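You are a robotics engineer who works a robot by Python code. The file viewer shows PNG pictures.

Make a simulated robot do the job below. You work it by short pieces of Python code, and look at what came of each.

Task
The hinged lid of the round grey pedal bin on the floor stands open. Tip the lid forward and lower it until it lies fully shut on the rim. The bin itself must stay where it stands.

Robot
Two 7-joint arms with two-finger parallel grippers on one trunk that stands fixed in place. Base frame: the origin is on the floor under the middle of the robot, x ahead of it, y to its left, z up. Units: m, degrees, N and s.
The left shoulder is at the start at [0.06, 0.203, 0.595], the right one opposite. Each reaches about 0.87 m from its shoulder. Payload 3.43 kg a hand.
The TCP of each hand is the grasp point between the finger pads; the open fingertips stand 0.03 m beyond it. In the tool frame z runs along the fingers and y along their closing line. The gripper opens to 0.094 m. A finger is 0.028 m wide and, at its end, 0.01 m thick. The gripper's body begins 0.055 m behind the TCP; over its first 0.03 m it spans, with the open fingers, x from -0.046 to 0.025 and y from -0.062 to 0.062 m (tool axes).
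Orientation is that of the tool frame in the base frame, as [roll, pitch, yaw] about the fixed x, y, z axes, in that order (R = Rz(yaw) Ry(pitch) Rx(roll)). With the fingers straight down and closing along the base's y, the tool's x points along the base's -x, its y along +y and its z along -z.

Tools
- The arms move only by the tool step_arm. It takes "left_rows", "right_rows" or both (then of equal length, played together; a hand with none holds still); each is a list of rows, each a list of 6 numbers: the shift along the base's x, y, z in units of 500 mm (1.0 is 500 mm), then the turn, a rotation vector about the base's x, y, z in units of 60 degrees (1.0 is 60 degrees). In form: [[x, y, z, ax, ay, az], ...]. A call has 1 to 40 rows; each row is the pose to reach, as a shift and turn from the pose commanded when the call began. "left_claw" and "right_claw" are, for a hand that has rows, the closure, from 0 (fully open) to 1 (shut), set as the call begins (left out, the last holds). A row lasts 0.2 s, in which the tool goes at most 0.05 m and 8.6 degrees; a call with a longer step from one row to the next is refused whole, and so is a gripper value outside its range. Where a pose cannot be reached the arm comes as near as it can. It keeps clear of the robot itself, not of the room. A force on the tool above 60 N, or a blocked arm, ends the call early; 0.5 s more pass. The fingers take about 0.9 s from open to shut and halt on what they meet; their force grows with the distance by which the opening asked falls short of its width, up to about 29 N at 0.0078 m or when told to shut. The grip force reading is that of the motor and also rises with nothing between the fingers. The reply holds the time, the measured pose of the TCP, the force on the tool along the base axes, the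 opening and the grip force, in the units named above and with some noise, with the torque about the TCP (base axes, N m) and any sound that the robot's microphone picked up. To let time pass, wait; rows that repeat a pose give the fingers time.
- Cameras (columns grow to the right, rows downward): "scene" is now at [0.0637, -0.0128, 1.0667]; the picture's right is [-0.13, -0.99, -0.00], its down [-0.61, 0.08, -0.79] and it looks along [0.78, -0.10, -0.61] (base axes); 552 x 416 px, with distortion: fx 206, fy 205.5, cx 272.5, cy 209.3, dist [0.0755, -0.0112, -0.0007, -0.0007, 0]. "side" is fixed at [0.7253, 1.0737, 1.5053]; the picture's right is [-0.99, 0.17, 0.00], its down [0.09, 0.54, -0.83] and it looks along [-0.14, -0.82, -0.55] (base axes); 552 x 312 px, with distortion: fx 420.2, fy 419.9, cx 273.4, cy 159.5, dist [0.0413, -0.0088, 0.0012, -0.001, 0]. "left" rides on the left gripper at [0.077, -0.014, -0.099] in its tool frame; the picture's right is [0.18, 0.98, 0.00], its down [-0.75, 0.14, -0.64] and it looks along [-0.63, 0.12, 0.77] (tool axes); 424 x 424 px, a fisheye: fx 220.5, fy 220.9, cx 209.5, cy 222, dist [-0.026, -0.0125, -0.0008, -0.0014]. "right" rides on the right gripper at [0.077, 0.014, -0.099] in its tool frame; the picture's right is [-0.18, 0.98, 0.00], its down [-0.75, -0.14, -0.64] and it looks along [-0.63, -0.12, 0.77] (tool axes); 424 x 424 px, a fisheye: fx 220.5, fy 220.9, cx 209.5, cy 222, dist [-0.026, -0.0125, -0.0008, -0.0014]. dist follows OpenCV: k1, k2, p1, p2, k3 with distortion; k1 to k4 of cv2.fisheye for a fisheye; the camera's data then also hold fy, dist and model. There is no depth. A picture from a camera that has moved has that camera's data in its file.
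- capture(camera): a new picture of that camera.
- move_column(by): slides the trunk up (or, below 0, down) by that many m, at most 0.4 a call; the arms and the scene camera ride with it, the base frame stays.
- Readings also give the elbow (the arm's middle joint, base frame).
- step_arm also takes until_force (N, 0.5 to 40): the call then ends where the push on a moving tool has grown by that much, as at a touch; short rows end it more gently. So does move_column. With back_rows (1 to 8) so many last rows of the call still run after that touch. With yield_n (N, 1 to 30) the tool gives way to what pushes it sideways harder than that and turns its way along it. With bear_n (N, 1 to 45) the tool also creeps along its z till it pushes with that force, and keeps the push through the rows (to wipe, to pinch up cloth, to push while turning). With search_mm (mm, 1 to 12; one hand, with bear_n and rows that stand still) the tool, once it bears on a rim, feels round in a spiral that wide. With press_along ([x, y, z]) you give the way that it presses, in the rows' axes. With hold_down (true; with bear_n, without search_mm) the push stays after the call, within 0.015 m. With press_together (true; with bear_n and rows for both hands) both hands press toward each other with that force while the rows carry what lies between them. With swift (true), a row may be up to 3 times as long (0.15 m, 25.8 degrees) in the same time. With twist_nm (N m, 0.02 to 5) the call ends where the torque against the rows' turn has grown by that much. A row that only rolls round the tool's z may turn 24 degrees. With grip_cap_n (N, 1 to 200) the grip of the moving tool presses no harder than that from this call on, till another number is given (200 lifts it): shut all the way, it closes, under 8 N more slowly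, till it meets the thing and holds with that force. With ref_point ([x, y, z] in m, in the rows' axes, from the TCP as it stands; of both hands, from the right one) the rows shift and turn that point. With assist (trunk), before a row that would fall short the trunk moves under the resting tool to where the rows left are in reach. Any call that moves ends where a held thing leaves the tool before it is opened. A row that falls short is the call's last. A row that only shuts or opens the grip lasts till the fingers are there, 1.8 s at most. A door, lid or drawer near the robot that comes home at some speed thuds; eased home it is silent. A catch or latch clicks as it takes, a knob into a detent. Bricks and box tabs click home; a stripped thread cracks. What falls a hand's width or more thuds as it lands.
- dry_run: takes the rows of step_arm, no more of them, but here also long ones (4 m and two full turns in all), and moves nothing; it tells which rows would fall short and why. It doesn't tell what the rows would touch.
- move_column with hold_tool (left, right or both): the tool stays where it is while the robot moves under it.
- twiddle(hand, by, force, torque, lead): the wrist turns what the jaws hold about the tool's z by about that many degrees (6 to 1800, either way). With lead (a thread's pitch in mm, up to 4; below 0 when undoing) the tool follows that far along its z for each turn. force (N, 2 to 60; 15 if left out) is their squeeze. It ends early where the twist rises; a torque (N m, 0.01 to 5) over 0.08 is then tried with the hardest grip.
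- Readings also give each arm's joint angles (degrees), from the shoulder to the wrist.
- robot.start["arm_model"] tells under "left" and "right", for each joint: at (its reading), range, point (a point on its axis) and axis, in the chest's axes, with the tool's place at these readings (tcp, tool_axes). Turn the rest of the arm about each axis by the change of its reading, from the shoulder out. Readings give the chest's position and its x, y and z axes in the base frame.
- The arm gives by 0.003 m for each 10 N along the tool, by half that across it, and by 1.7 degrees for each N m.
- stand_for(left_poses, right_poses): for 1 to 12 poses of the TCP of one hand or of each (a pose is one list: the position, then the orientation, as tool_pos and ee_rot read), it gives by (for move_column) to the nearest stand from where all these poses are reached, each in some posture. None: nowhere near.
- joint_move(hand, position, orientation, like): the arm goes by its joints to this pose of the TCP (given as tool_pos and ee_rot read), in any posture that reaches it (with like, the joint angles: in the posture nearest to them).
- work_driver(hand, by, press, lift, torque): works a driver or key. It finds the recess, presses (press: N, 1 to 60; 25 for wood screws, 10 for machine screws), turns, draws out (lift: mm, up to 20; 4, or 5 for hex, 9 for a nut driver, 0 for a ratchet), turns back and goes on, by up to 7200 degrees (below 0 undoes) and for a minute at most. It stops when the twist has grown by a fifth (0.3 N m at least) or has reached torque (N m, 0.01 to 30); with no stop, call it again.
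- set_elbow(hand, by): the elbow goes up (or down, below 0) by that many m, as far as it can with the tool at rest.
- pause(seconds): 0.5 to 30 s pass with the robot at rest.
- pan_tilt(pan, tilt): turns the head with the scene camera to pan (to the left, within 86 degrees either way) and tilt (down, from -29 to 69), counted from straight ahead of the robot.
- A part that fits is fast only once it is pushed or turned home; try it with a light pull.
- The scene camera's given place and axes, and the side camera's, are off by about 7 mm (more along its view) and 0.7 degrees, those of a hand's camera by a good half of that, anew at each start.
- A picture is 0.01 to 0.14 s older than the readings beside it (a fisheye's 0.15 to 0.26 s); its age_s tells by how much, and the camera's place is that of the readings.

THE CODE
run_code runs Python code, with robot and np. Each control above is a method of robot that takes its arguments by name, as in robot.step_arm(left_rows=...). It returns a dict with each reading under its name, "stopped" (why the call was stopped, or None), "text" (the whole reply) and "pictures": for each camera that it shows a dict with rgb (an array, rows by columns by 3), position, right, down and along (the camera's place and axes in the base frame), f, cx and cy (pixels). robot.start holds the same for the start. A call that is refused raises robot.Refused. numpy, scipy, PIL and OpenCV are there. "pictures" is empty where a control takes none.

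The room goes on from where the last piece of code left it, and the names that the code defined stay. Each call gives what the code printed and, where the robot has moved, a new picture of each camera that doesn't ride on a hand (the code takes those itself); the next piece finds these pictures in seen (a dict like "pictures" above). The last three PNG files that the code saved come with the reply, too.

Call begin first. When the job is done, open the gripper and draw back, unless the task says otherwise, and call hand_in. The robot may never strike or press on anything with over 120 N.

Request:
begin()

```text
The code runs in /workdir/runs/start0.
time_s: 0.0
left_tool_pos: [0.3779, 0.0558, 0.848]
left_ee_rot: [180.0, -0.1, 180.0]
left_ft_force: [-0.5, -0.2, -0.6]
left_moment: [0.02, -0.03, 0.03]
left_gripper_width: 0.094
left_grasp_force: 0.0
left_joint angles: [-40.7, 14.1, 3.1, 72.1, -15.8, 107.3, 40.8]
left_elbow: [0.1471, 0.2391, 0.9255]
right_tool_pos: [0.3363, -0.3009, 0.8017]
right_ee_rot: [-179.9, -0.1, 179.9]
right_ft_force: [0.1, 0.3, -0.2]
right_moment: [-0.02, -0.02, -0.01]
right_gripper_width: 0.0942
right_grasp_force: 0.0
right_joint angles: [11.1, -11.7, 16.7, 93.5, -16.9, 99.1, 2.8]
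right_elbow: [0.0273, -0.3075, 0.9201]
trunk travel left (down, up): [-0.15, 0.1]
chest position: [0.0012, 0.0004, 0.5926]
chest axes: [[1.0, 0.0, -0.0015], [0.0, 1.0, 0.0006], [0.0015, -0.0006, 1.0]]
head pan, tilt: [-7.5, 37.7]
at 0 s; pictures: scene, side
```

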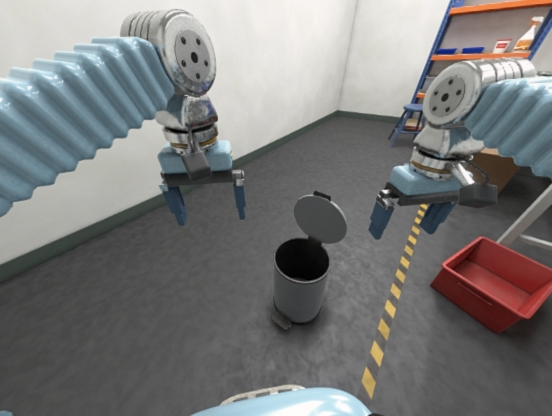

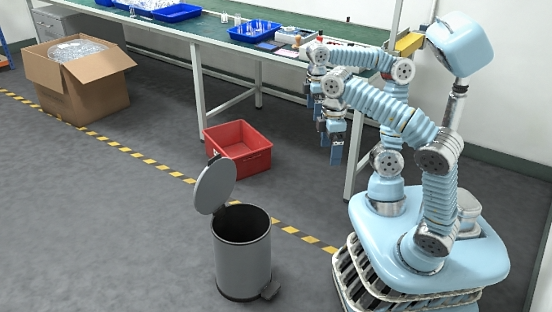

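```python
from PIL import Image
import cv2
print(robot.start.keys())
print(robot.start["arm_model"])
P=robot.start["pictures"]
for k,v in P.items(): print(k,{a:b for a,b in v.items() if a!='rgb'})
def crop(pic,box,s,name):
    im=Image.fromarray(pic['rgb']).crop(box); im=im.resize((im.width*s,im.height*s),Image.BICUBIC); im.save(name)
crop(P['scene'],(250,175,370,345),6,'a.png')
crop(P['side'],(175,140,305,312),6,'b.png')
L=robot.capture(camera='left')['pictures']['left']; R=robot.capture(camera='right')['pictures']['right']
Image.fromarray(np.hstack([L['rgb'],R['rgb']])).resize((1696,848),Image.BICUBIC).save('c.png')
for v in (L,R): print({a:b for a,b in v.items() if a!='rgb'})
```

```text
dict_keys(['stopped', 'text', 'time_s', 'left_tool_pos', 'left_ee_rot', 'left_ft_force', 'left_moment', 'left_gripper_width', 'left_grasp_force', 'left_joint angles', 'left_elbow', 'right_tool_pos', 'right_ee_rot', 'right_ft_force', 'right_moment', 'right_gripper_width', 'right_grasp_force', 'right_joint angles', 'right_elbow', 'trunk travel left (down, up)', 'chest position', 'chest axes', 'head pan, tilt', 'pictures', 'arm_model'])
{'left': {'at': [-40.67, 14.15, 3.12, 72.11, -15.79, 107.31, 40.84], 'range': [[-129.0, 129.0], [-84.0, 118.0], [-147.0, 147.0], [2.0, 147.0], [-164.0, 164.0], [-115.0, 115.0], [-172.0, 172.0]], 'point': [[0.0593, 0.1476, -0.151], [0.0591, 0.2032, 0.001], [0.0781, 0.2221, 0.1005], [0.1478, 0.24, 0.3325], [0.2195, 0.1911, 0.3964], [0.3749, 0.0567, 0.4609], [0.375, 0.0566, 0.3909]], 'axis': [[-0.0014, 0.3435, 0.9392], [0.6521, 0.7123, -0.2596], [-0.1839, -0.1835, -0.9657], [0.6912, 0.6744, -0.2598], [-0.7216, 0.6243, -0.2992], [0.6543, 0.7563, -0.0001], [-0.0013, 0.0013, 1.0]], 'slides': [False, False, False, False, False, False, False], 'tcp': [0.3752, 0.0564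, 0.2559], 'tool_axes': [[-1.0, 0.0004, -0.0013], [0.0004, 1.0, -0.0013], [0.0013, -0.0013, -1.0]]}, 'right': {'at': [11.07, -11.65, 16.67, 93.53, -16.86, 99.1, 2.75], 'range': [[-129.0, 129.0], [-84.0, 118.0], [-147.0, 147.0], [2.0, 147.0], [-164.0, 164.0], [-115.0, 115.0], [-172.0, 172.0]], 'point': [[0.0593, -0.147, -0.1508], [0.0591, -0.2025, 0.0013], [0.0386, -0.2332, 0.0974], [0.0262, -0.3039, 0.3295], [0.1211, -0.31, 0.3802], [0.3335, -0.2998, 0.4147], [0.3336, -0.2998, 0.3447]], 'axis': [[0.0014, 0.3423, -0.9396], [0.1915, 0.9221, 0.3362], [-0.1996, -0.2988, 0.9332], [-0.0922, 0.9539, 0.2857], [0.986, 0.0474, 0.1602], [-0.0479, 0.9989, -0.0005], [0.002, -0.0004, -1.0]], 'slides': [False, False, False, False, False, False, False], 'tcp': [0.3339, -0.2999, 0.2097], 'tool_axes': [[-1.0, 0.0001, -0.002], [0.0001, 1.0, -0.0004], [0.002, -0.0004, -1.0]]}}
scene {'position': array([ 0.0637, -0.0128,  1.0667]), 'right': array([-1.303e-01, -9.915e-01, -4.000e-04]), 'down': array([-0.608 ,  0.0802, -0.7899]), 'along': array([ 0.7832, -0.1027, -0.6132]), 'f': 206.0, 'cx': 272.5, 'cy': 209.3, 'fy': 205.5, 'dist': array([ 0.0755, -0.0112, -0.0007, -0.0007,  0.    ]), 'model': 'radial', 'age_s': 0.019}
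right {'position': array([ 0.2595, -0.2865,  0.9006]), 'right': array([1.836e-01, 9.830e-01, 1.000e-04]), 'down': array([ 0.7544, -0.1411,  0.6411]), 'along': array([ 0.6302, -0.1177, -0.7675]), 'f': 220.5, 'cx': 209.5, 'cy': 222.0, 'fy': 220.9, 'dist': array([-0.026 , -0.0125, -0.0008, -0.0014]), 'model': 'fisheye', 'age_s': 0.189}
left {'position': array([0.301 , 0.0409, 0.9481]), 'right': array([-0.1841,  0.9829,  0.    ]), 'down': array([0.7542, 0.1413, 0.6413]), 'along': array([ 0.6303,  0.118 , -0.7673]), 'f': 220.5, 'cx': 209.5, 'cy': 222.0, 'fy': 220.9, 'dist': array([-0.026 , -0.0125, -0.0008, -0.0014]), 'model': 'fisheye', 'age_s': 0.175}
side {'position': array([0.7253, 1.0737, 1.5053]), 'right': array([-0.9859,  0.1674,  0.    ]), 'down': array([ 0.0923,  0.5439, -0.834 ]), 'along': array([-0.1396, -0.8223, -0.5517]), 'f': 420.2, 'cx': 273.4, 'cy': 159.5, 'fy': 419.9, 'dist': array([ 0.0413, -0.0088,  0.0012, -0.001 ,  0.    ]), 'model': 'radial', 'age_s': 0.039}
{'position': array([0.301 , 0.0409, 0.9481]), 'right': array([-0.1841,  0.9829,  0.    ]), 'down': array([0.7542, 0.1413, 0.6413]), 'along': array([ 0.6303,  0.118 , -0.7673]), 'f': 220.5, 'cx': 209.5, 'cy': 222.0, 'fy': 220.9, 'dist': array([-0.026 , -0.0125, -0.0008, -0.0014]), 'model': 'fisheye', 'age_s': 0.175}
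{'position': array([ 0.2595, -0.2865,  0.9006]), 'right': array([1.836e-01, 9.830e-01, 1.000e-04]), 'down': array([ 0.7544, -0.1411,  0.6411]), 'along': array([ 0.6302, -0.1177, -0.7675]), 'f': 220.5, 'cx': 209.5, 'cy': 222.0, 'fy': 220.9, 'dist': array([-0.026 , -0.0125, -0.0008, -0.0014]), 'model': 'fisheye', 'age_s': 0.189}
at 0 s; pictures: a.png, b.png, c.png
```

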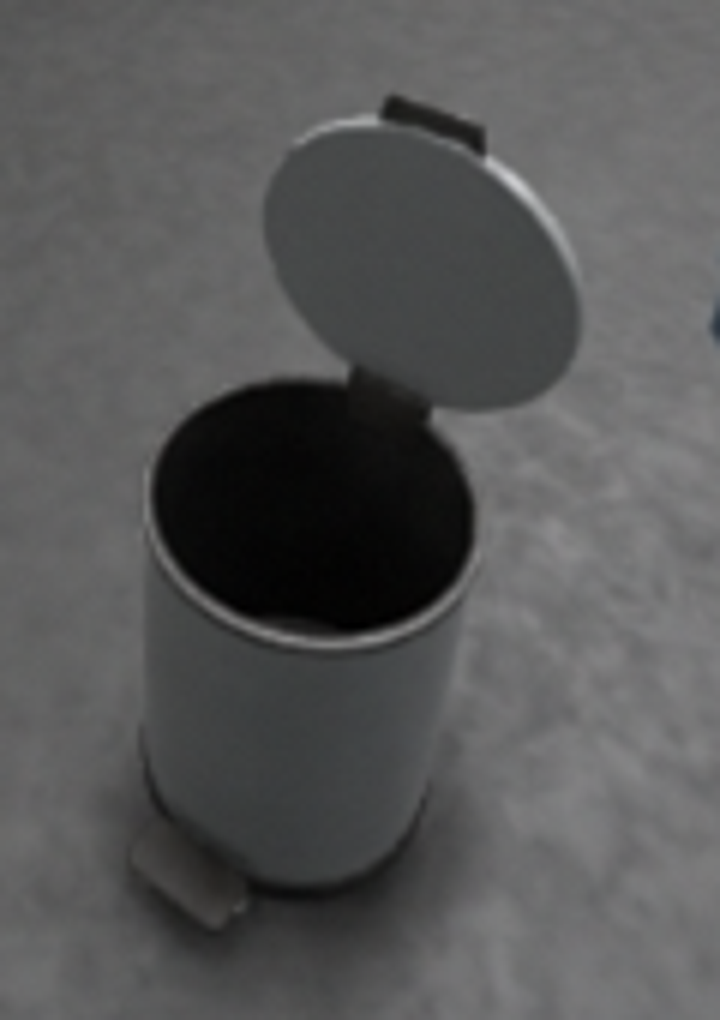

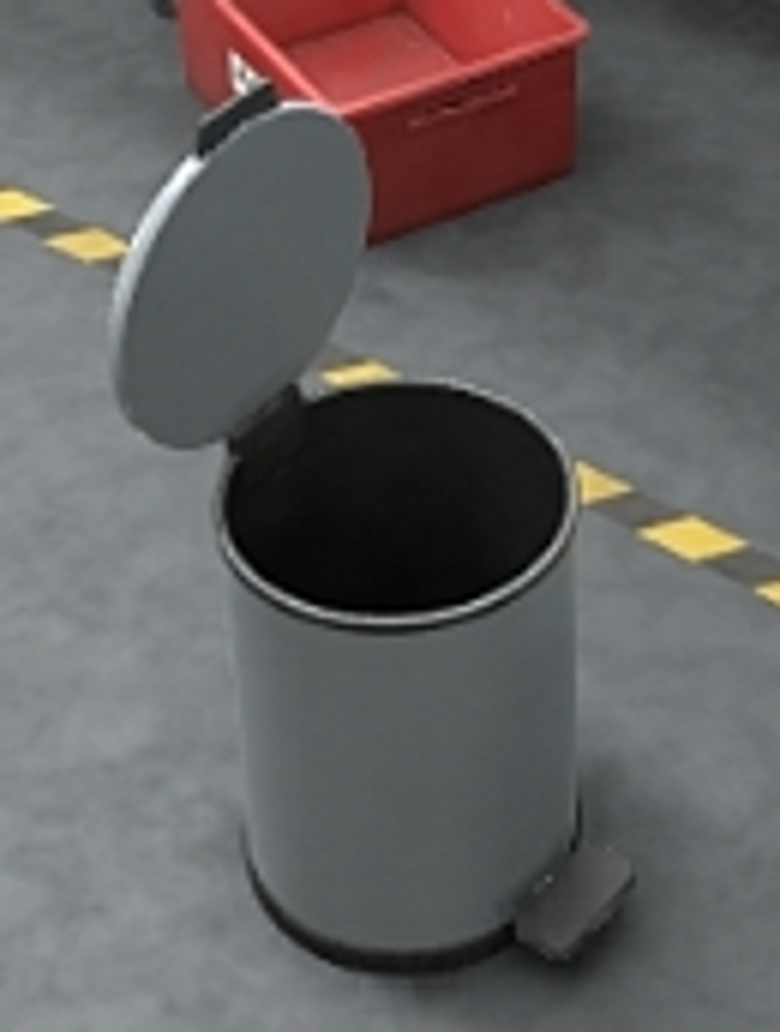

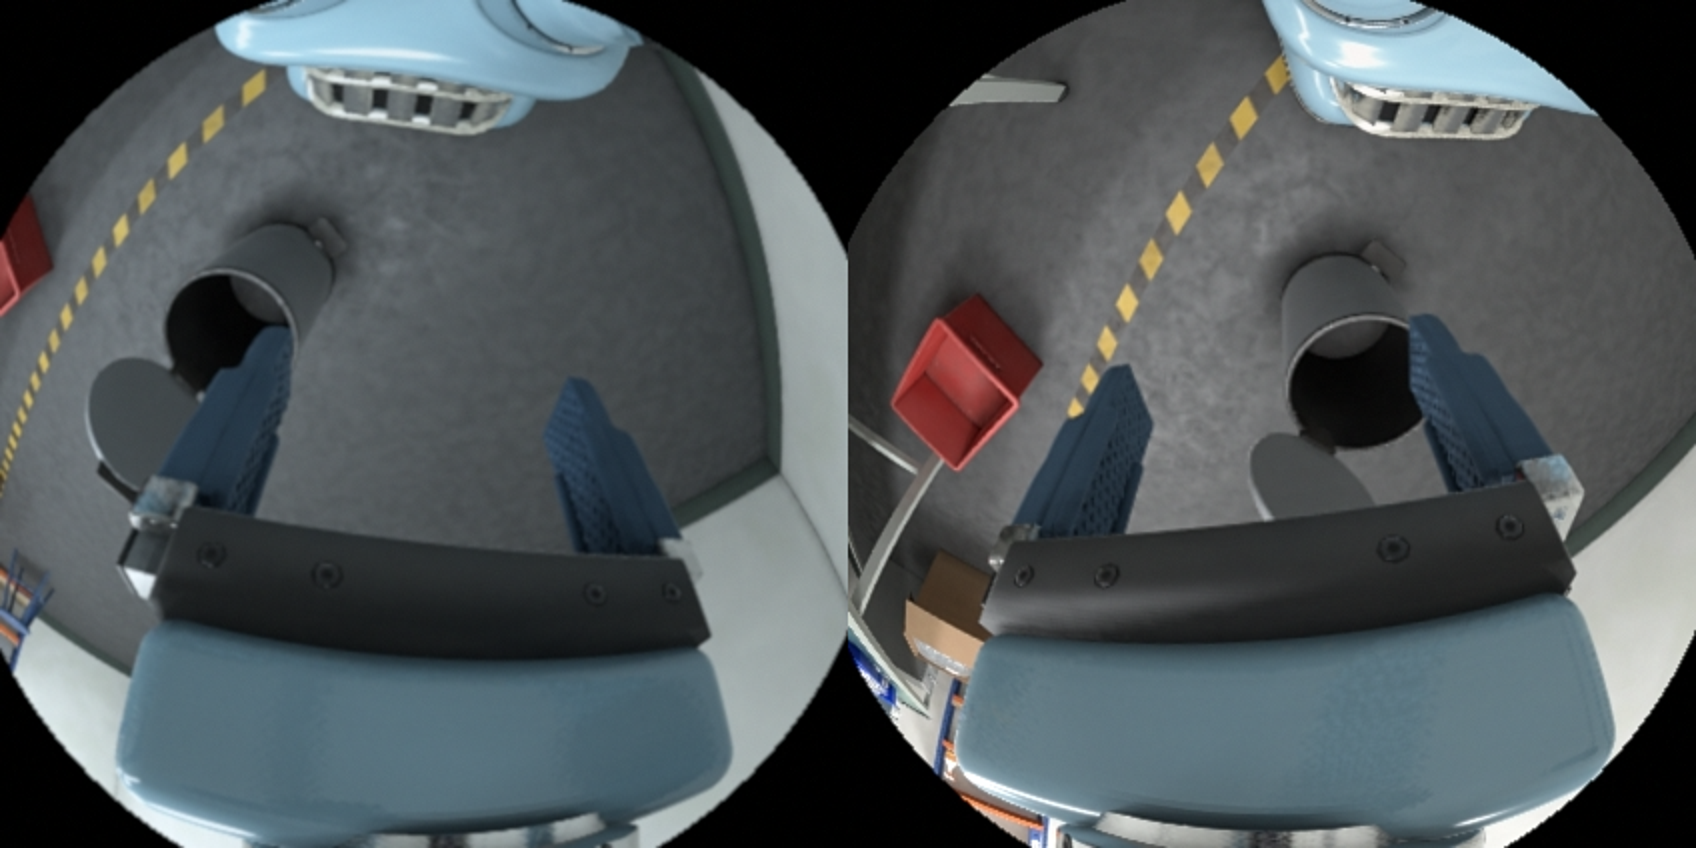

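```python
from scipy.optimize import least_squares
from scipy.spatial.transform import Rotation as Rot
def KK(p): return np.array([[p['f'],0,p['cx']],[0,p['fy'],p['cy']],[0,0,1.]])
def RR(p): return np.array([p['right'],p['down'],p['along']])
def ray(p,uv):
    uv=np.array(uv,float).reshape(-1,1,2)
    if p['model']=='fisheye': n=cv2.fisheye.undistortPoints(uv,KK(p),np.array(p['dist'],float))
    else: n=cv2.undistortPoints(uv,KK(p),np.array(p['dist'],float))
    n=n.reshape(-1,2); d=np.c_[n,np.ones(len(n))]@RR(p)
    return d/np.linalg.norm(d,axis=1,keepdims=True)
def proj(p,X):
    X=np.array(X,float).reshape(-1,3); c=(X-p['position'])@RR(p).T
    if p['model']=='fisheye':
        r=np.hypot(c[:,0],c[:,1]); th=np.arctan2(r,c[:,2]); k=p['dist']
        td=th*(1+k[0]*th**2+k[1]*th**4+k[2]*th**6+k[3]*th**8)
        return np.c_[p['f']*td*c[:,0]/r+p['cx'],p['fy']*td*c[:,1]/r+p['cy']]
    return cv2.projectPoints(c,np.zeros(3),np.zeros(3),KK(p),np.array(p['dist'],float))[0].reshape(-1,2)
def tri(obs):
    A=np.zeros((3,3));b=np.zeros(3)
    for p,uv in obs:
        d=ray(p,uv)[0];M=np.eye(3)-np.outer(d,d);A+=M;b+=M@p['position']
    X=np.linalg.solve(A,b)
    return X,[np.round(proj(p,X)[0]-uv,1) for p,uv in obs]
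def un(o,s): return lambda x,y: np.array([o[0]+(x+.5)/s-.5,o[1]+(y+.5)/s-.5])
sc=un((250,175),6); sd=un((175,140),6)
S,D=P['scene'],P['side']
np.set_printoptions(precision=4,suppress=True)
print('tabL',tri([(S,sc(390,97)),(D,sd(200,122))]))
print('tabR',tri([(S,sc(487,128)),(D,sd(270,83))]))
print('hL',tri([(S,sc(352,368)),(D,sd(228,437))]))
print('hR',tri([(S,sc(432,403)),(D,sd(297,385))]))
print('ped',tri([(S,sc(130,862)),(D,sd(560,962))]))
print('ped',tri([(S,sc(220,930)),(D,sd(634,880))]))
rimS=[sc(*a) for a in [(148,495),(175,570),(240,625),(330,645),(410,625),(465,570),(478,515),(455,455),(310,378),(230,390),(172,435)]]
rimD=[sd(*a) for a in [(220,515),(250,575),(320,615),(400,622),(480,603),(550,552),(575,490),(545,425),(480,390),(410,380),(340,390)]]
def planehit(p,uv,n,x0):
    d=ray(p,uv); t=((x0-p['position'])@n)/(d@n); return p['position']+d*t[:,None]
def f(q):
    c=q[:3];r=[]
    for p,u in((S,rimS),(D,rimD)):
        X=planehit(p,u,np.array([0,0,1.]),c); r+=list(np.linalg.norm(X-c,axis=1)-q[3])
    return r
o=least_squares(f,[.65,-.2,.3,.1]);print('rim',o.x,np.round(o.fun,3))
lidS=[sc(*a) for a in [(265,215),(285,160),(340,127),(420,135),(500,180),(560,255),(580,325),(555,385),(480,410),(330,345),(285,280)]]
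lidD=[sd(*a) for a in [(115,380),(135,430),(180,448),(320,345),(358,270),(368,190),(345,125),(295,107),(230,140),(170,215),(130,300)]]
def f2(q):
    c=q[:3];n=np.array([np.cos(q[4])*np.cos(q[5]),np.sin(q[4])*np.cos(q[5]),np.sin(q[5])]);r=[]
    for p,u in((S,lidS),(D,lidD)):
        X=planehit(p,u,n,c); r+=list(np.linalg.norm(X-c,axis=1)-q[3])
    return r
o2=least_squares(f2,[.75,-.25,.42,.1,np.radians(140),0.2]);print('lid',o2.x,np.degrees(o2.x[4:]),np.round(o2.fun,3))
```

```text
tabL (array([ 0.7454, -0.2772,  0.6177]), [array([ 0.8, -1.4]), array([0.7, 1.5])])
tabR (array([ 0.7   , -0.3269,  0.6145]), [array([ 0.4, -0.7]), array([0.3, 0.7])])
hL (array([ 0.7474, -0.2795,  0.3567]), [array([ 0.6, -1.1]), array([0.8, 1.2])])
hR (array([ 0.6978, -0.3279,  0.3591]), [array([ 0.4, -0.7]), array([0.5, 0.7])])
ped (array([ 0.548 , -0.0735,  0.0196]), [array([ 0.7, -1.5]), array([1.4, 1. ])])
ped (array([ 0.4858, -0.1349,  0.0227]), [array([ 0.4, -1. ]), array([0.9, 0.6])])
rim [ 0.6341 -0.2193  0.3439  0.1199] [ 0.003  0.006  0.008  0.006  0.001 -0.004 -0.004 -0.006 -0.005 -0.004
 -0.003  0.006  0.003  0.002 -0.002 -0.006 -0.008 -0.005 -0.001  0.002
  0.005  0.006]
lid [ 0.7259 -0.3031  0.4707  0.125   2.3603 -0.0474] [135.2367  -2.7157] [ 0.002 -0.002 -0.003 -0.005 -0.006 -0.005 -0.     0.003  0.005  0.006
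  0.001  0.003 -0.002 -0.008 -0.007 -0.     0.     0.004  0.007  0.006
  0.     0.   ]
at 0 s; pictures: none, as the robot has not moved
```

```python
up=np.array([0,0,1.])
M=dict(H=np.array([0.7226,-0.3037,0.355]),az=np.radians(135.3))
def axes():
    az=M['az']; f=np.array([np.cos(az),np.sin(az),0]); a=np.cross(f,up); return f,a
def lidaxes(th):
    f,a=axes(); t=np.radians(th); return np.cos(t)*f+np.sin(t)*up, -np.sin(t)*f+np.cos(t)*up, a
def toolR(th,phi):
    r,n,a=lidaxes(th); p=np.radians(phi)
    z=-r*np.cos(p)+a*np.sin(p); y=-n; x=np.cross(y,z); return np.c_[x,y,z]
def eul(Rm): return Rot.from_matrix(Rm).as_euler('xyz',degrees=True)
def mat(e): return Rot.from_euler('xyz',e,degrees=True).as_matrix()
last=robot.start
def pose(h='right'): return np.array(last[h+'_tool_pos']),mat(last[h+'_ee_rot'])
def row(p0,R0,p,Rm): return list((p-p0)/.5)+list(np.degrees(Rot.from_matrix(Rm@R0.T).as_rotvec())/60)
print(axes())
for phi in (30,45,60):
    ps=[]
    for th in (92,75,60,45,30,15,0):
        r,n,a=lidaxes(th); Rm=toolR(th,phi); tip=M['H']+r*0.255-a*0.01
        ps.append(list(tip-Rm[:,2]*0.03)+list(eul(Rm)))
    print(phi,robot.stand_for(right_poses=ps)['text'])
    p0,R0=pose()
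    print(robot.dry_run(right_rows=[row(p0,R0,np.array(q[:3]),mat(q[3:])) for q in ps])['text'])
```

```text
(array([-0.7108,  0.7034,  0.    ]), array([ 0.7034,  0.7108, -0.    ]))
30 by: None
every row is in reach
45 by: 0.0
every row is in reach
60 by: 0.0
every row is in reach
at 0 s; pictures: scene, side
```

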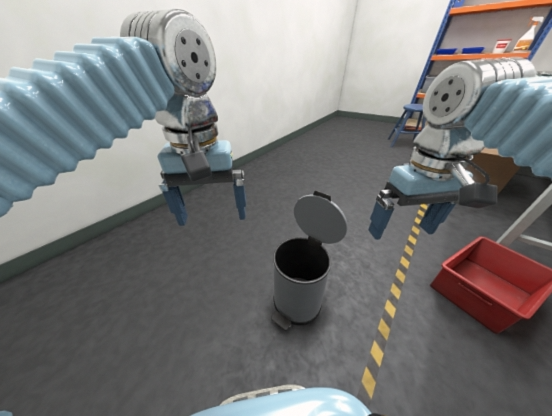

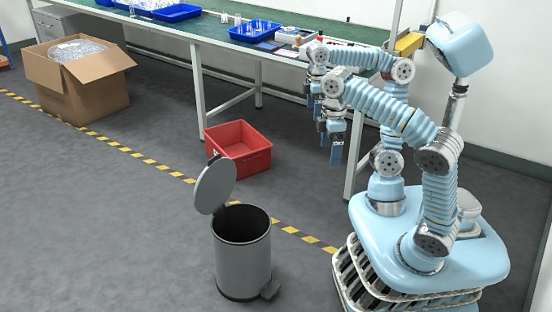

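```python
def brief(o,h='right'):
    print('stop',o['stopped'],'t',o['time_s'],'pos',o[h+'_tool_pos'],'rot',o[h+'_ee_rot'],'F',o[h+'_ft_force'],'M',o[h+'_moment'],'w',o[h+'_gripper_width'],'g',o[h+'_grasp_force'],'q',o[h+'_joint angles'],'elb',o[h+'_elbow'])
    for l in o['text'].splitlines():
        if any(w in l.lower() for w in ('sound','heard','short','thud','click')): print('  >>',l)
def goto(p,Rm=None,h='right',step=0.025,rstep=5,**kw):
    global last
    p0,R0=pose(h); p=np.array(p,float)
    if Rm is None: Rm=R0
    full=np.array(row(p0,R0,p,Rm))
    n=int(max(1,np.ceil(np.linalg.norm(p-p0)/step),np.ceil(np.linalg.norm(full[3:])*60/rstep)))
    n=min(n,39)
    rows=[list(full*(i+1)/n) for i in range(n)]+[list(full)]
    last=robot.step_arm(**{h+'_rows':rows},**kw); brief(last,h); return last
def cap(c):
    return robot.capture(camera=c)['pictures'][c]
def save(p,name,s=2):
    im=Image.fromarray(p['rgb']); im.resize((im.width*s,im.height*s),Image.BICUBIC).save(name)
V={'S0':S,'D0':D,'L0':L,'R0':R}
goto([0.50,-0.28,0.70],mat([180,0,180+20]))
robot.pause(seconds=0.5)
V['R1']=cap('right'); save(V['R1'],'a.png')
Rm=toolR(90,45)
tab=np.array([0.7227,-0.302,0.61])
goto(tab-Rm[:,2]*0.13,Rm)
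robot.pause(seconds=0.5)
V['R2']=cap('right'); save(V['R2'],'b.png')
```

```text
stop None t 2.8 pos [0.4984, -0.2786, 0.7009] rot [179.9, -0.2, -159.7] F [0.6, 0.2, -0.2] M [-0.03, -0.03, -0.01] w 0.0942 g 0.1 q [8.9, 14.8, 17.2, 82.8, -24.2, 86.3, -10.0] elb [0.183, -0.3189, 0.8949]
stop None t 6.6 pos [0.659, -0.3682, 0.7039] rot [179.7, 45.5, -135.2] F [0.1, 0.0, -0.9] M [-0.01, 0.02, 0.03] w 0.0942 g 0.1 q [32.6, 32.4, 27.2, 56.2, 6.1, 66.8, -64.4] elb [0.2458, -0.3904, 0.8172]
at 7 s; pictures: scene, side, a.png, b.png
```

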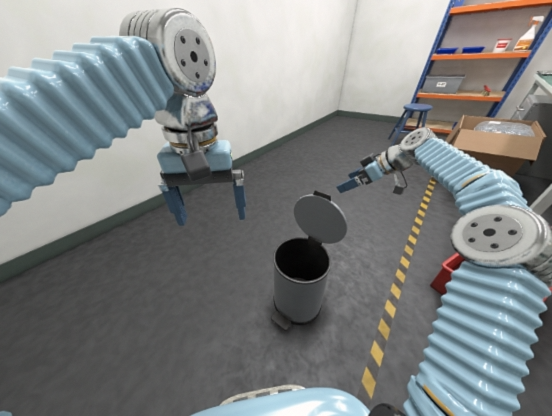

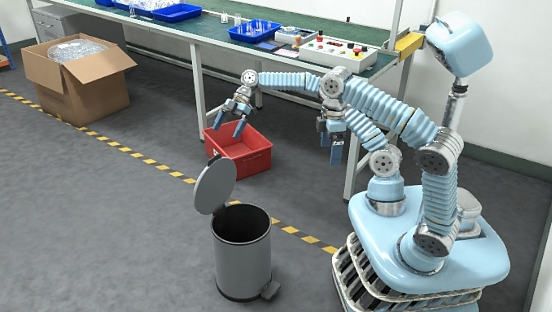

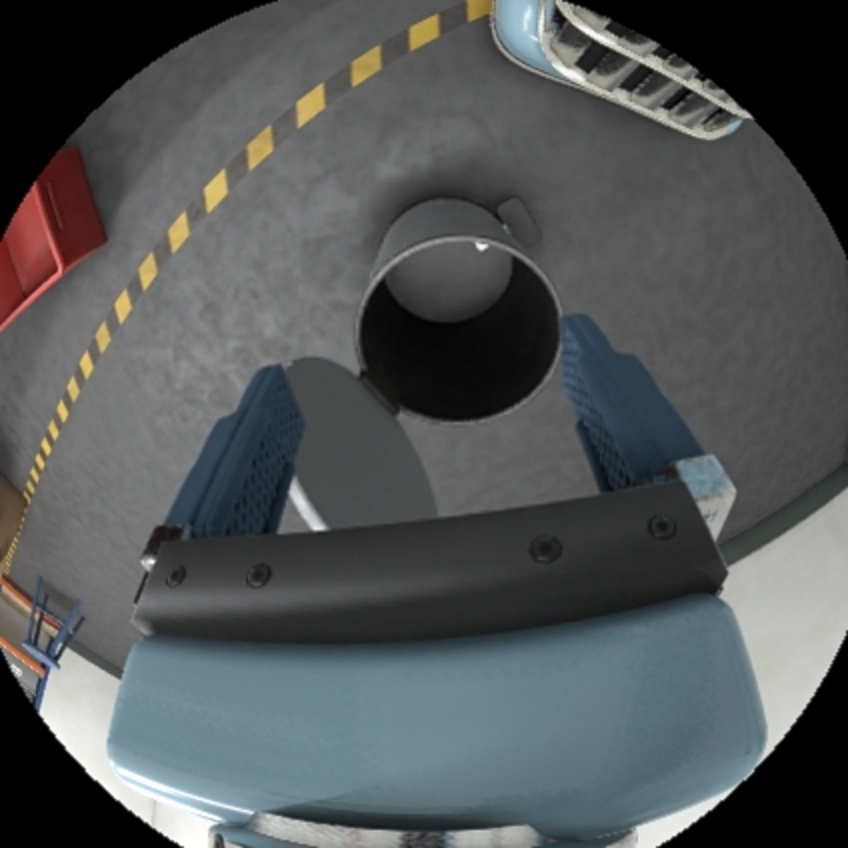

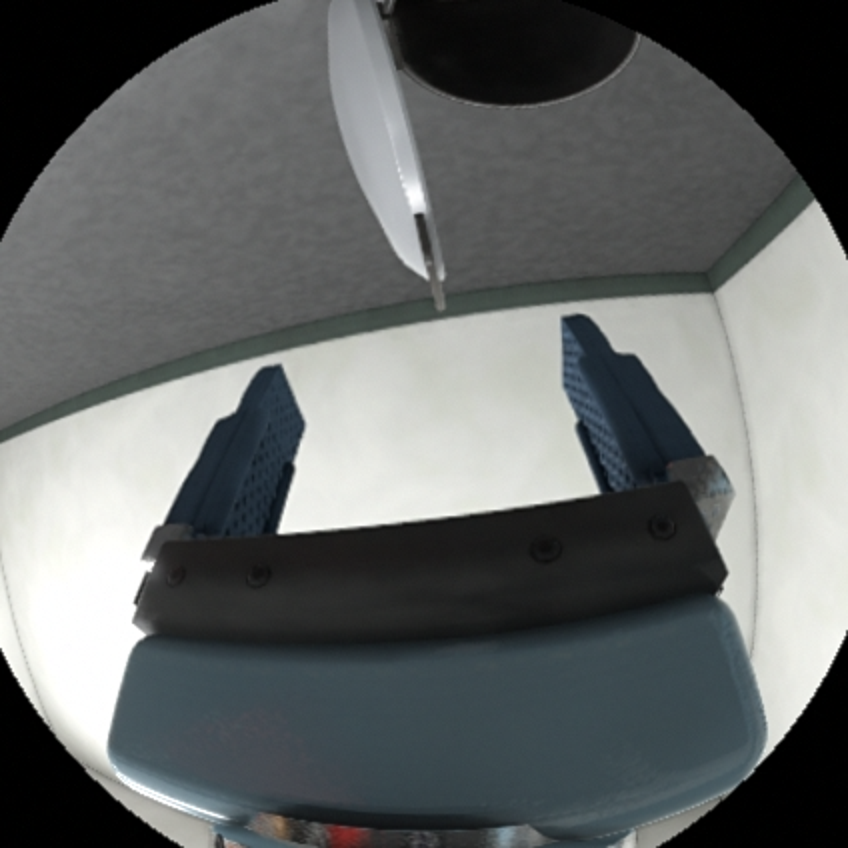

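```python
goto([0.60,-0.41,0.62],toolR(90,10))
robot.pause(seconds=0.5)
V['R3']=cap('right'); save(V['R3'],'a.png',3)
goto([0.60,-0.24,0.68],mat([180,25,180-25]))
robot.pause(seconds=0.5)
V['R4']=cap('right'); save(V['R4'],'b.png',3)
```

```text
stop None t 9.1 pos [0.5995, -0.4094, 0.6174] rot [180.0, 9.8, -134.4] F [0.1, 0.5, 0.4] M [0.0, 0.02, -0.01] w 0.0942 g 0.0 q [22.3, 32.6, 13.0, 60.2, -18.5, 78.6, -56.4] elb [0.2612, -0.3648, 0.824]
stop None t 13.8 pos [0.6004, -0.242, 0.6793] rot [179.9, 24.9, 154.9] F [0.7, 0.8, -0.3] M [0.03, -0.02, 0.0] w 0.0942 g 0.0 q [-12.2, 20.4, -1.1, 85.5, -38.2, 60.6, 47.4] elb [0.2095, -0.2777, 0.8948]
at 14 s; pictures: scene, side, a.png, b.png
```

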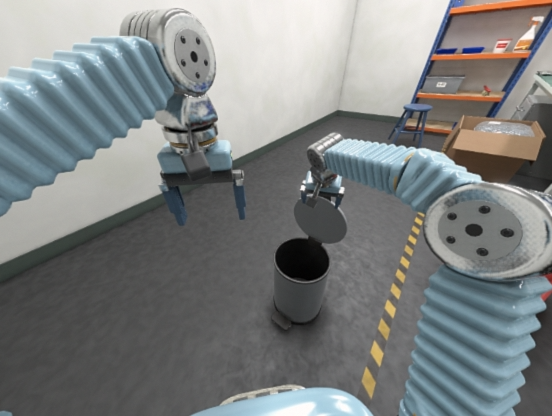

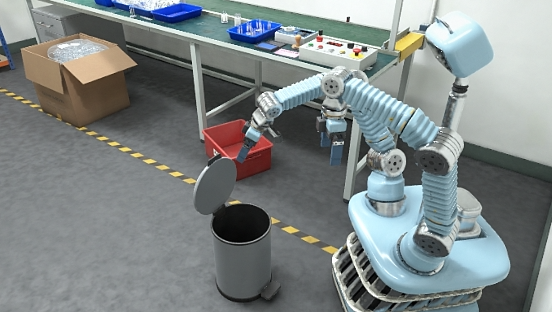

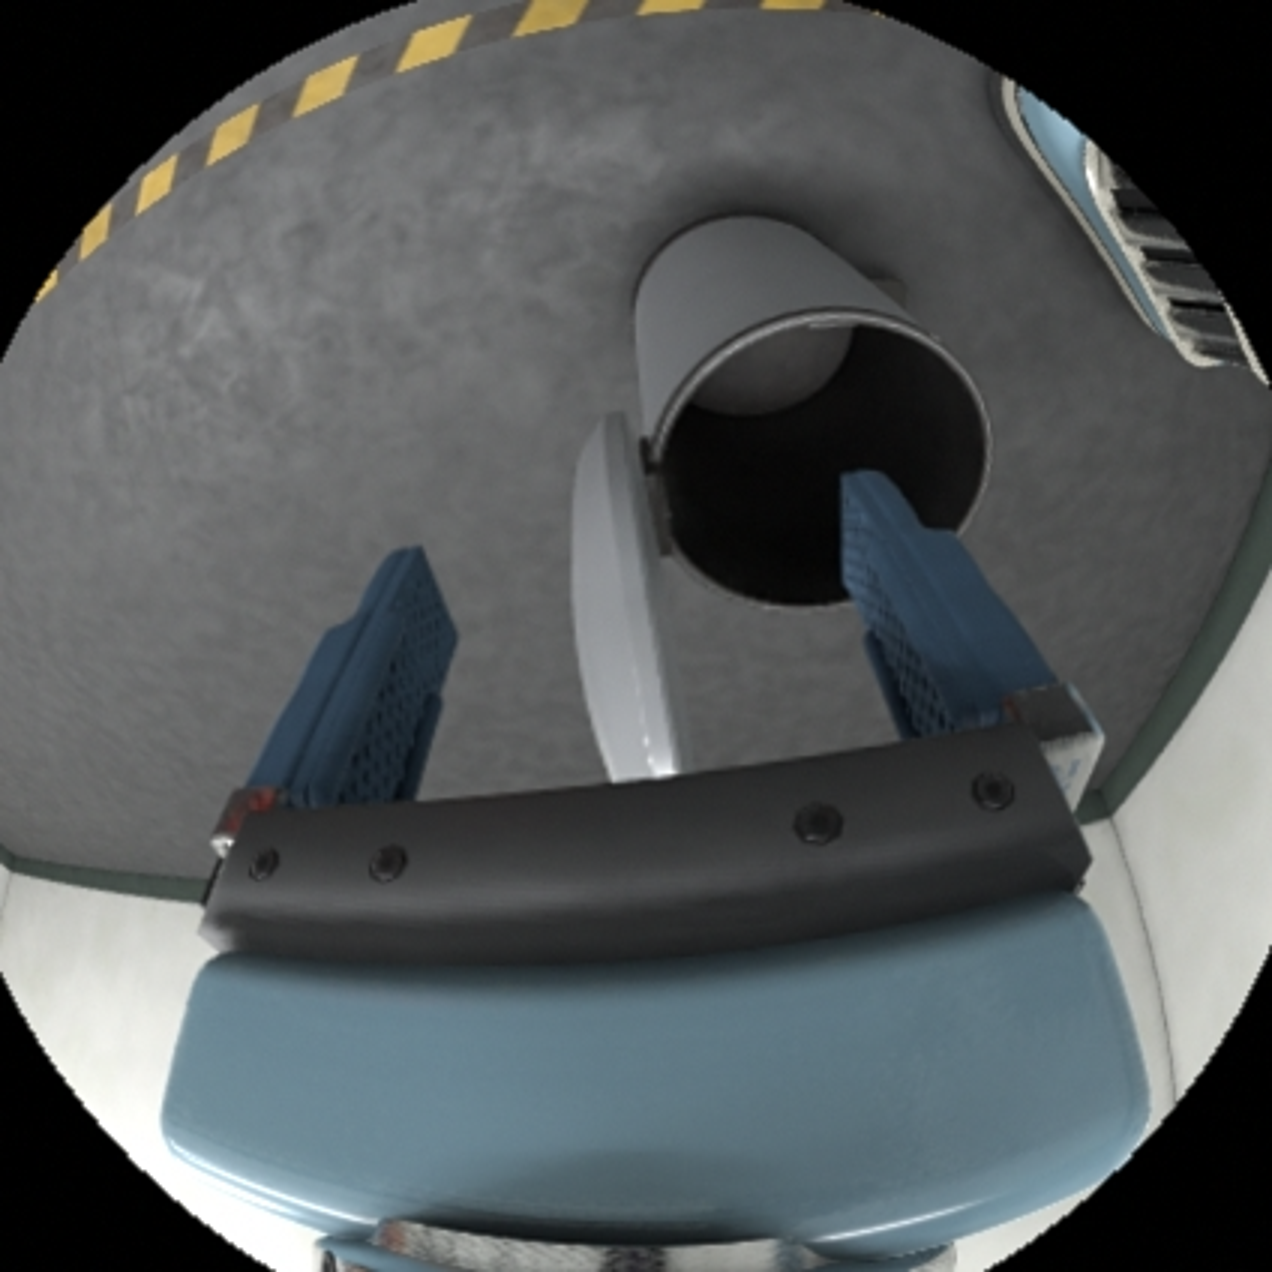

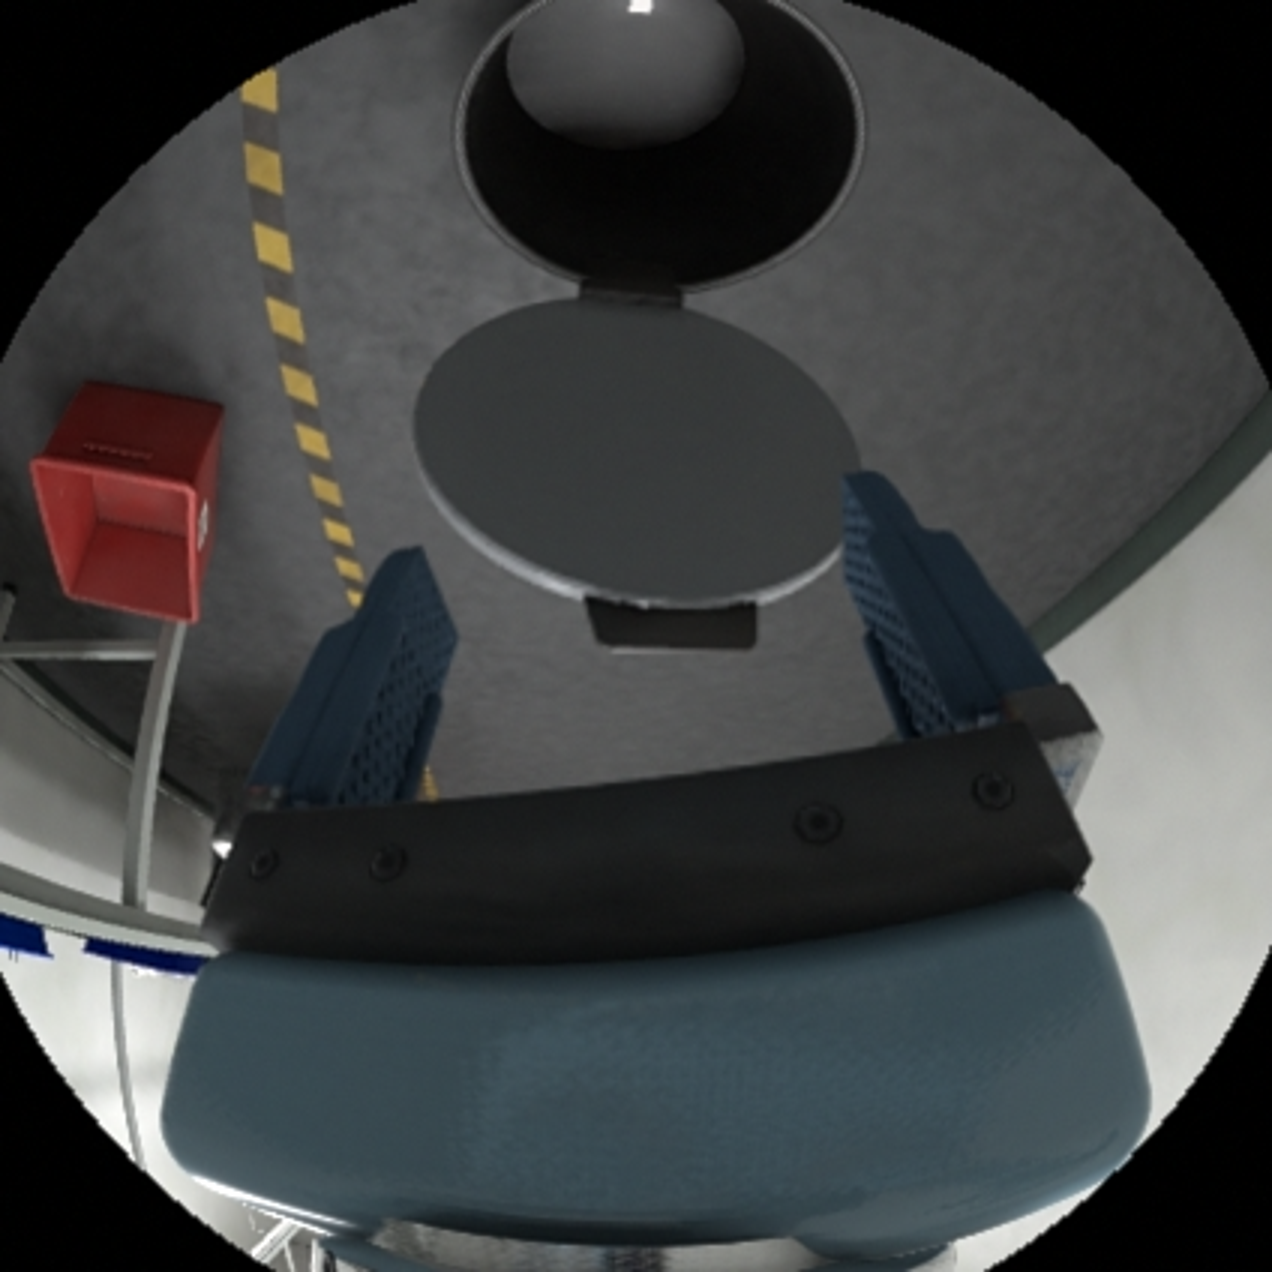

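```python
u2=un((0,0),2);u3=un((0,0),3)
rim={'S0':rimS,'D0':rimD,
'R4':[u3(*a) for a in [(455,130),(468,190),(510,245),(560,278),(700,289),(770,263),(830,210),(862,150),(860,90),(830,35),(470,65),(500,25)]],
'R3':[u3(*a) for a in [(655,450),(680,385),(740,335),(810,308),(880,315),(950,360),(990,430),(980,500),(800,607),(730,595),(680,560)]],
'R1':[u2(*a) for a in [(355,330),(370,285),(410,250),(460,235),(510,248),(550,285),(564,330),(550,375),(510,410),(460,423),(410,413)]],
'R2':[u2(*a) for a in [(402,68),(450,95),(510,106),(570,97),(620,68),(640,36)]]}
lid={'S0':lidS,'D0':lidD,'R4':[u3(*a) for a in [(414,420),(430,370),(490,322),(560,300),(700,313),(780,355),(840,420),(858,465),(440,490),(500,548),(570,583),(660,601),(750,595),(820,560)]],
'R1':[u2(*a) for a in [(315,357),(350,370),(410,440),(435,500)]]}
# tab corners: -a end, +a end
tabs={'S0':[sc(487,130),sc(388,98)],'D0':[sd(271,84),sd(200,122)],'R4':[u3(596,647),u3(758,648)],'R2':[u2(434,280),u2(441,309)]}
def adj(k,q):
    p=dict(V[k]); Rm=RR(p).T
    e={'S':q[0:6],'D':q[6:12],'R':q[12:18]}[k[0]]
    p['position']=p['position']+Rm@e[:3]; Rn=Rm@Rot.from_rotvec(e[3:]).as_matrix()
    p['right'],p['down'],p['along']=Rn.T; return p
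tt=np.linspace(0,2*np.pi,721)
def model(m):
    c=m[:3];rad=m[3];az=m[4];th=m[5]
    f=np.array([np.cos(az),np.sin(az),0]);a=np.cross(f,up);r=np.cos(th)*f+np.sin(th)*up;n=-np.sin(th)*f+np.cos(th)*up
    lc=c+f*m[6]+up*m[7]
    rimP=c+rad*(np.outer(np.cos(tt),f)+np.outer(np.sin(tt),a))
    lidP=lc+m[8]*(np.outer(np.cos(tt),r)+np.outer(np.sin(tt),a))
    T=[lc+r*m[9]+n*m[10]+s*a*m[11] for s in(-1,1)]
    return rimP,lidP,np.array(T),lc
def cd(U,pts):
    out=[]
    for x in pts:
        d=np.linalg.norm(U-x,axis=1);i=min(np.argmin(d),len(U)-2);t=U[i+1]-U[i];t/=np.linalg.norm(t);v=x-U[i];out.append(t[0]*v[1]-t[1]*v[0])
    return out
def res(x):
    m=x[:12];q=x[12:];rimP,lidP,T,lc=model(m);r=[]
    for k in rim: r+=cd(proj(adj(k,q),rimP),rim[k])
    for k in lid: r+=cd(proj(adj(k,q),lidP),lid[k])
    for k in tabs: r+=list((proj(adj(k,q),T)-np.array(tabs[k])).ravel())
    sg=np.array(([.005]*3+[.008]*3)*2+[.003]*3+[.005]*3)
    return np.r_[np.array(r)/0.6,q/sg]
x0=np.r_[.634,-.219,.344,.12,np.radians(135),np.radians(90),-.125,.127,.122,.145,.005,.034,np.zeros(18)]
o=least_squares(res,x0,x_scale=0.01,loss='soft_l1');m=o.x[:12];q=o.x[12:]
print(m,np.degrees(m[4:6]));print(q.reshape(3,6));print(np.round(o.fun*.6,1))
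rimP,lidP,T,lc=model(m);print(T,lc)
def over(k,sets,s=3,p=None):
    p=p or adj(k,q);im=np.array(Image.fromarray(p['rgb']).resize((p['rgb'].shape[1]*s,p['rgb'].shape[0]*s),Image.BICUBIC))
    for X,c in sets:
        for u in proj(p,X):
            if np.all(np.abs(u)<2000): cv2.circle(im,tuple(int(round(v)) for v in (u+.5)*s-.5),2,c,-1)
    return im
for k,nm in(('R2','a'),('R3','b'),('R4','c')):
    Image.fromarray(over(k,[(rimP[::12],(255,0,0)),(lidP[::12],(0,255,0)),(T,(255,255,0))])).save(nm+'.png')
```

```text
[ 0.6365 -0.2123  0.3443  0.1218  2.3527  1.5339 -0.1204  0.1292  0.1232
  0.1442  0.003   0.0342] [134.8001  87.8858]
[[-0.0006 -0.0013 -0.0005  0.0037 -0.0019  0.0038]
 [ 0.0009  0.001  -0.0032 -0.0032  0.0024  0.0005]
 [ 0.0006  0.0005 -0.0009 -0.0058 -0.0138  0.0011]]
[  0.7   0.4  -0.3  -0.3   0.3   0.9   0.5   0.4   0.3   0.7   1.3   0.6
   0.5   0.    0.2   0.4   0.7   0.3  -0.    0.1   0.2   0.3   0.7   0.4
  -0.3  -1.4  -0.4   0.4   1.4  -0.1  -0.7  -1.1  -0.2  -0.6   0.7  -1.2
  -0.8  -1.8  -0.3   1.8  -0.1  -0.5   0.2  -0.3  -0.3  -0.    0.4   0.7
  -0.6   0.3   0.7  -0.3  -0.3   0.1  -0.   -0.   -0.7   0.7  -0.   -0.3
   0.1  -0.2   0.5   0.4   0.6   0.3   0.1  -0.1   0.4   0.3  -0.4  -0.1
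  -0.4   1.    0.9  -0.   -0.2   0.4   0.1   0.1   0.3  -0.2  -0.8  -0.3
   0.1   0.2  -0.6  -0.1   0.3  -0.2  -0.5  -0.1  -1.1  -0.3   0.3   0.2
   0.2  -0.6  -0.3   0.5   0.4   0.6  -0.3  -0.    0.4  -0.4   0.2  -0.9
   0.    0.7   0.6  -0.   -0.3   0.3  -0.5 -10.7   2.3   0.5  -0.1  -0.2
  -0.1   0.3  -0.1   0.3   0.1   0.1  -0.4  -0.2   0.2   0.    0.1   0.1
  -0.2  -0.7  -1.7   0.1]
[[ 0.6954 -0.3201  0.6177]
 [ 0.7439 -0.2719  0.6177]] [ 0.7213 -0.2977  0.4735]
at 14 s; pictures: a.png, b.png, c.png
```

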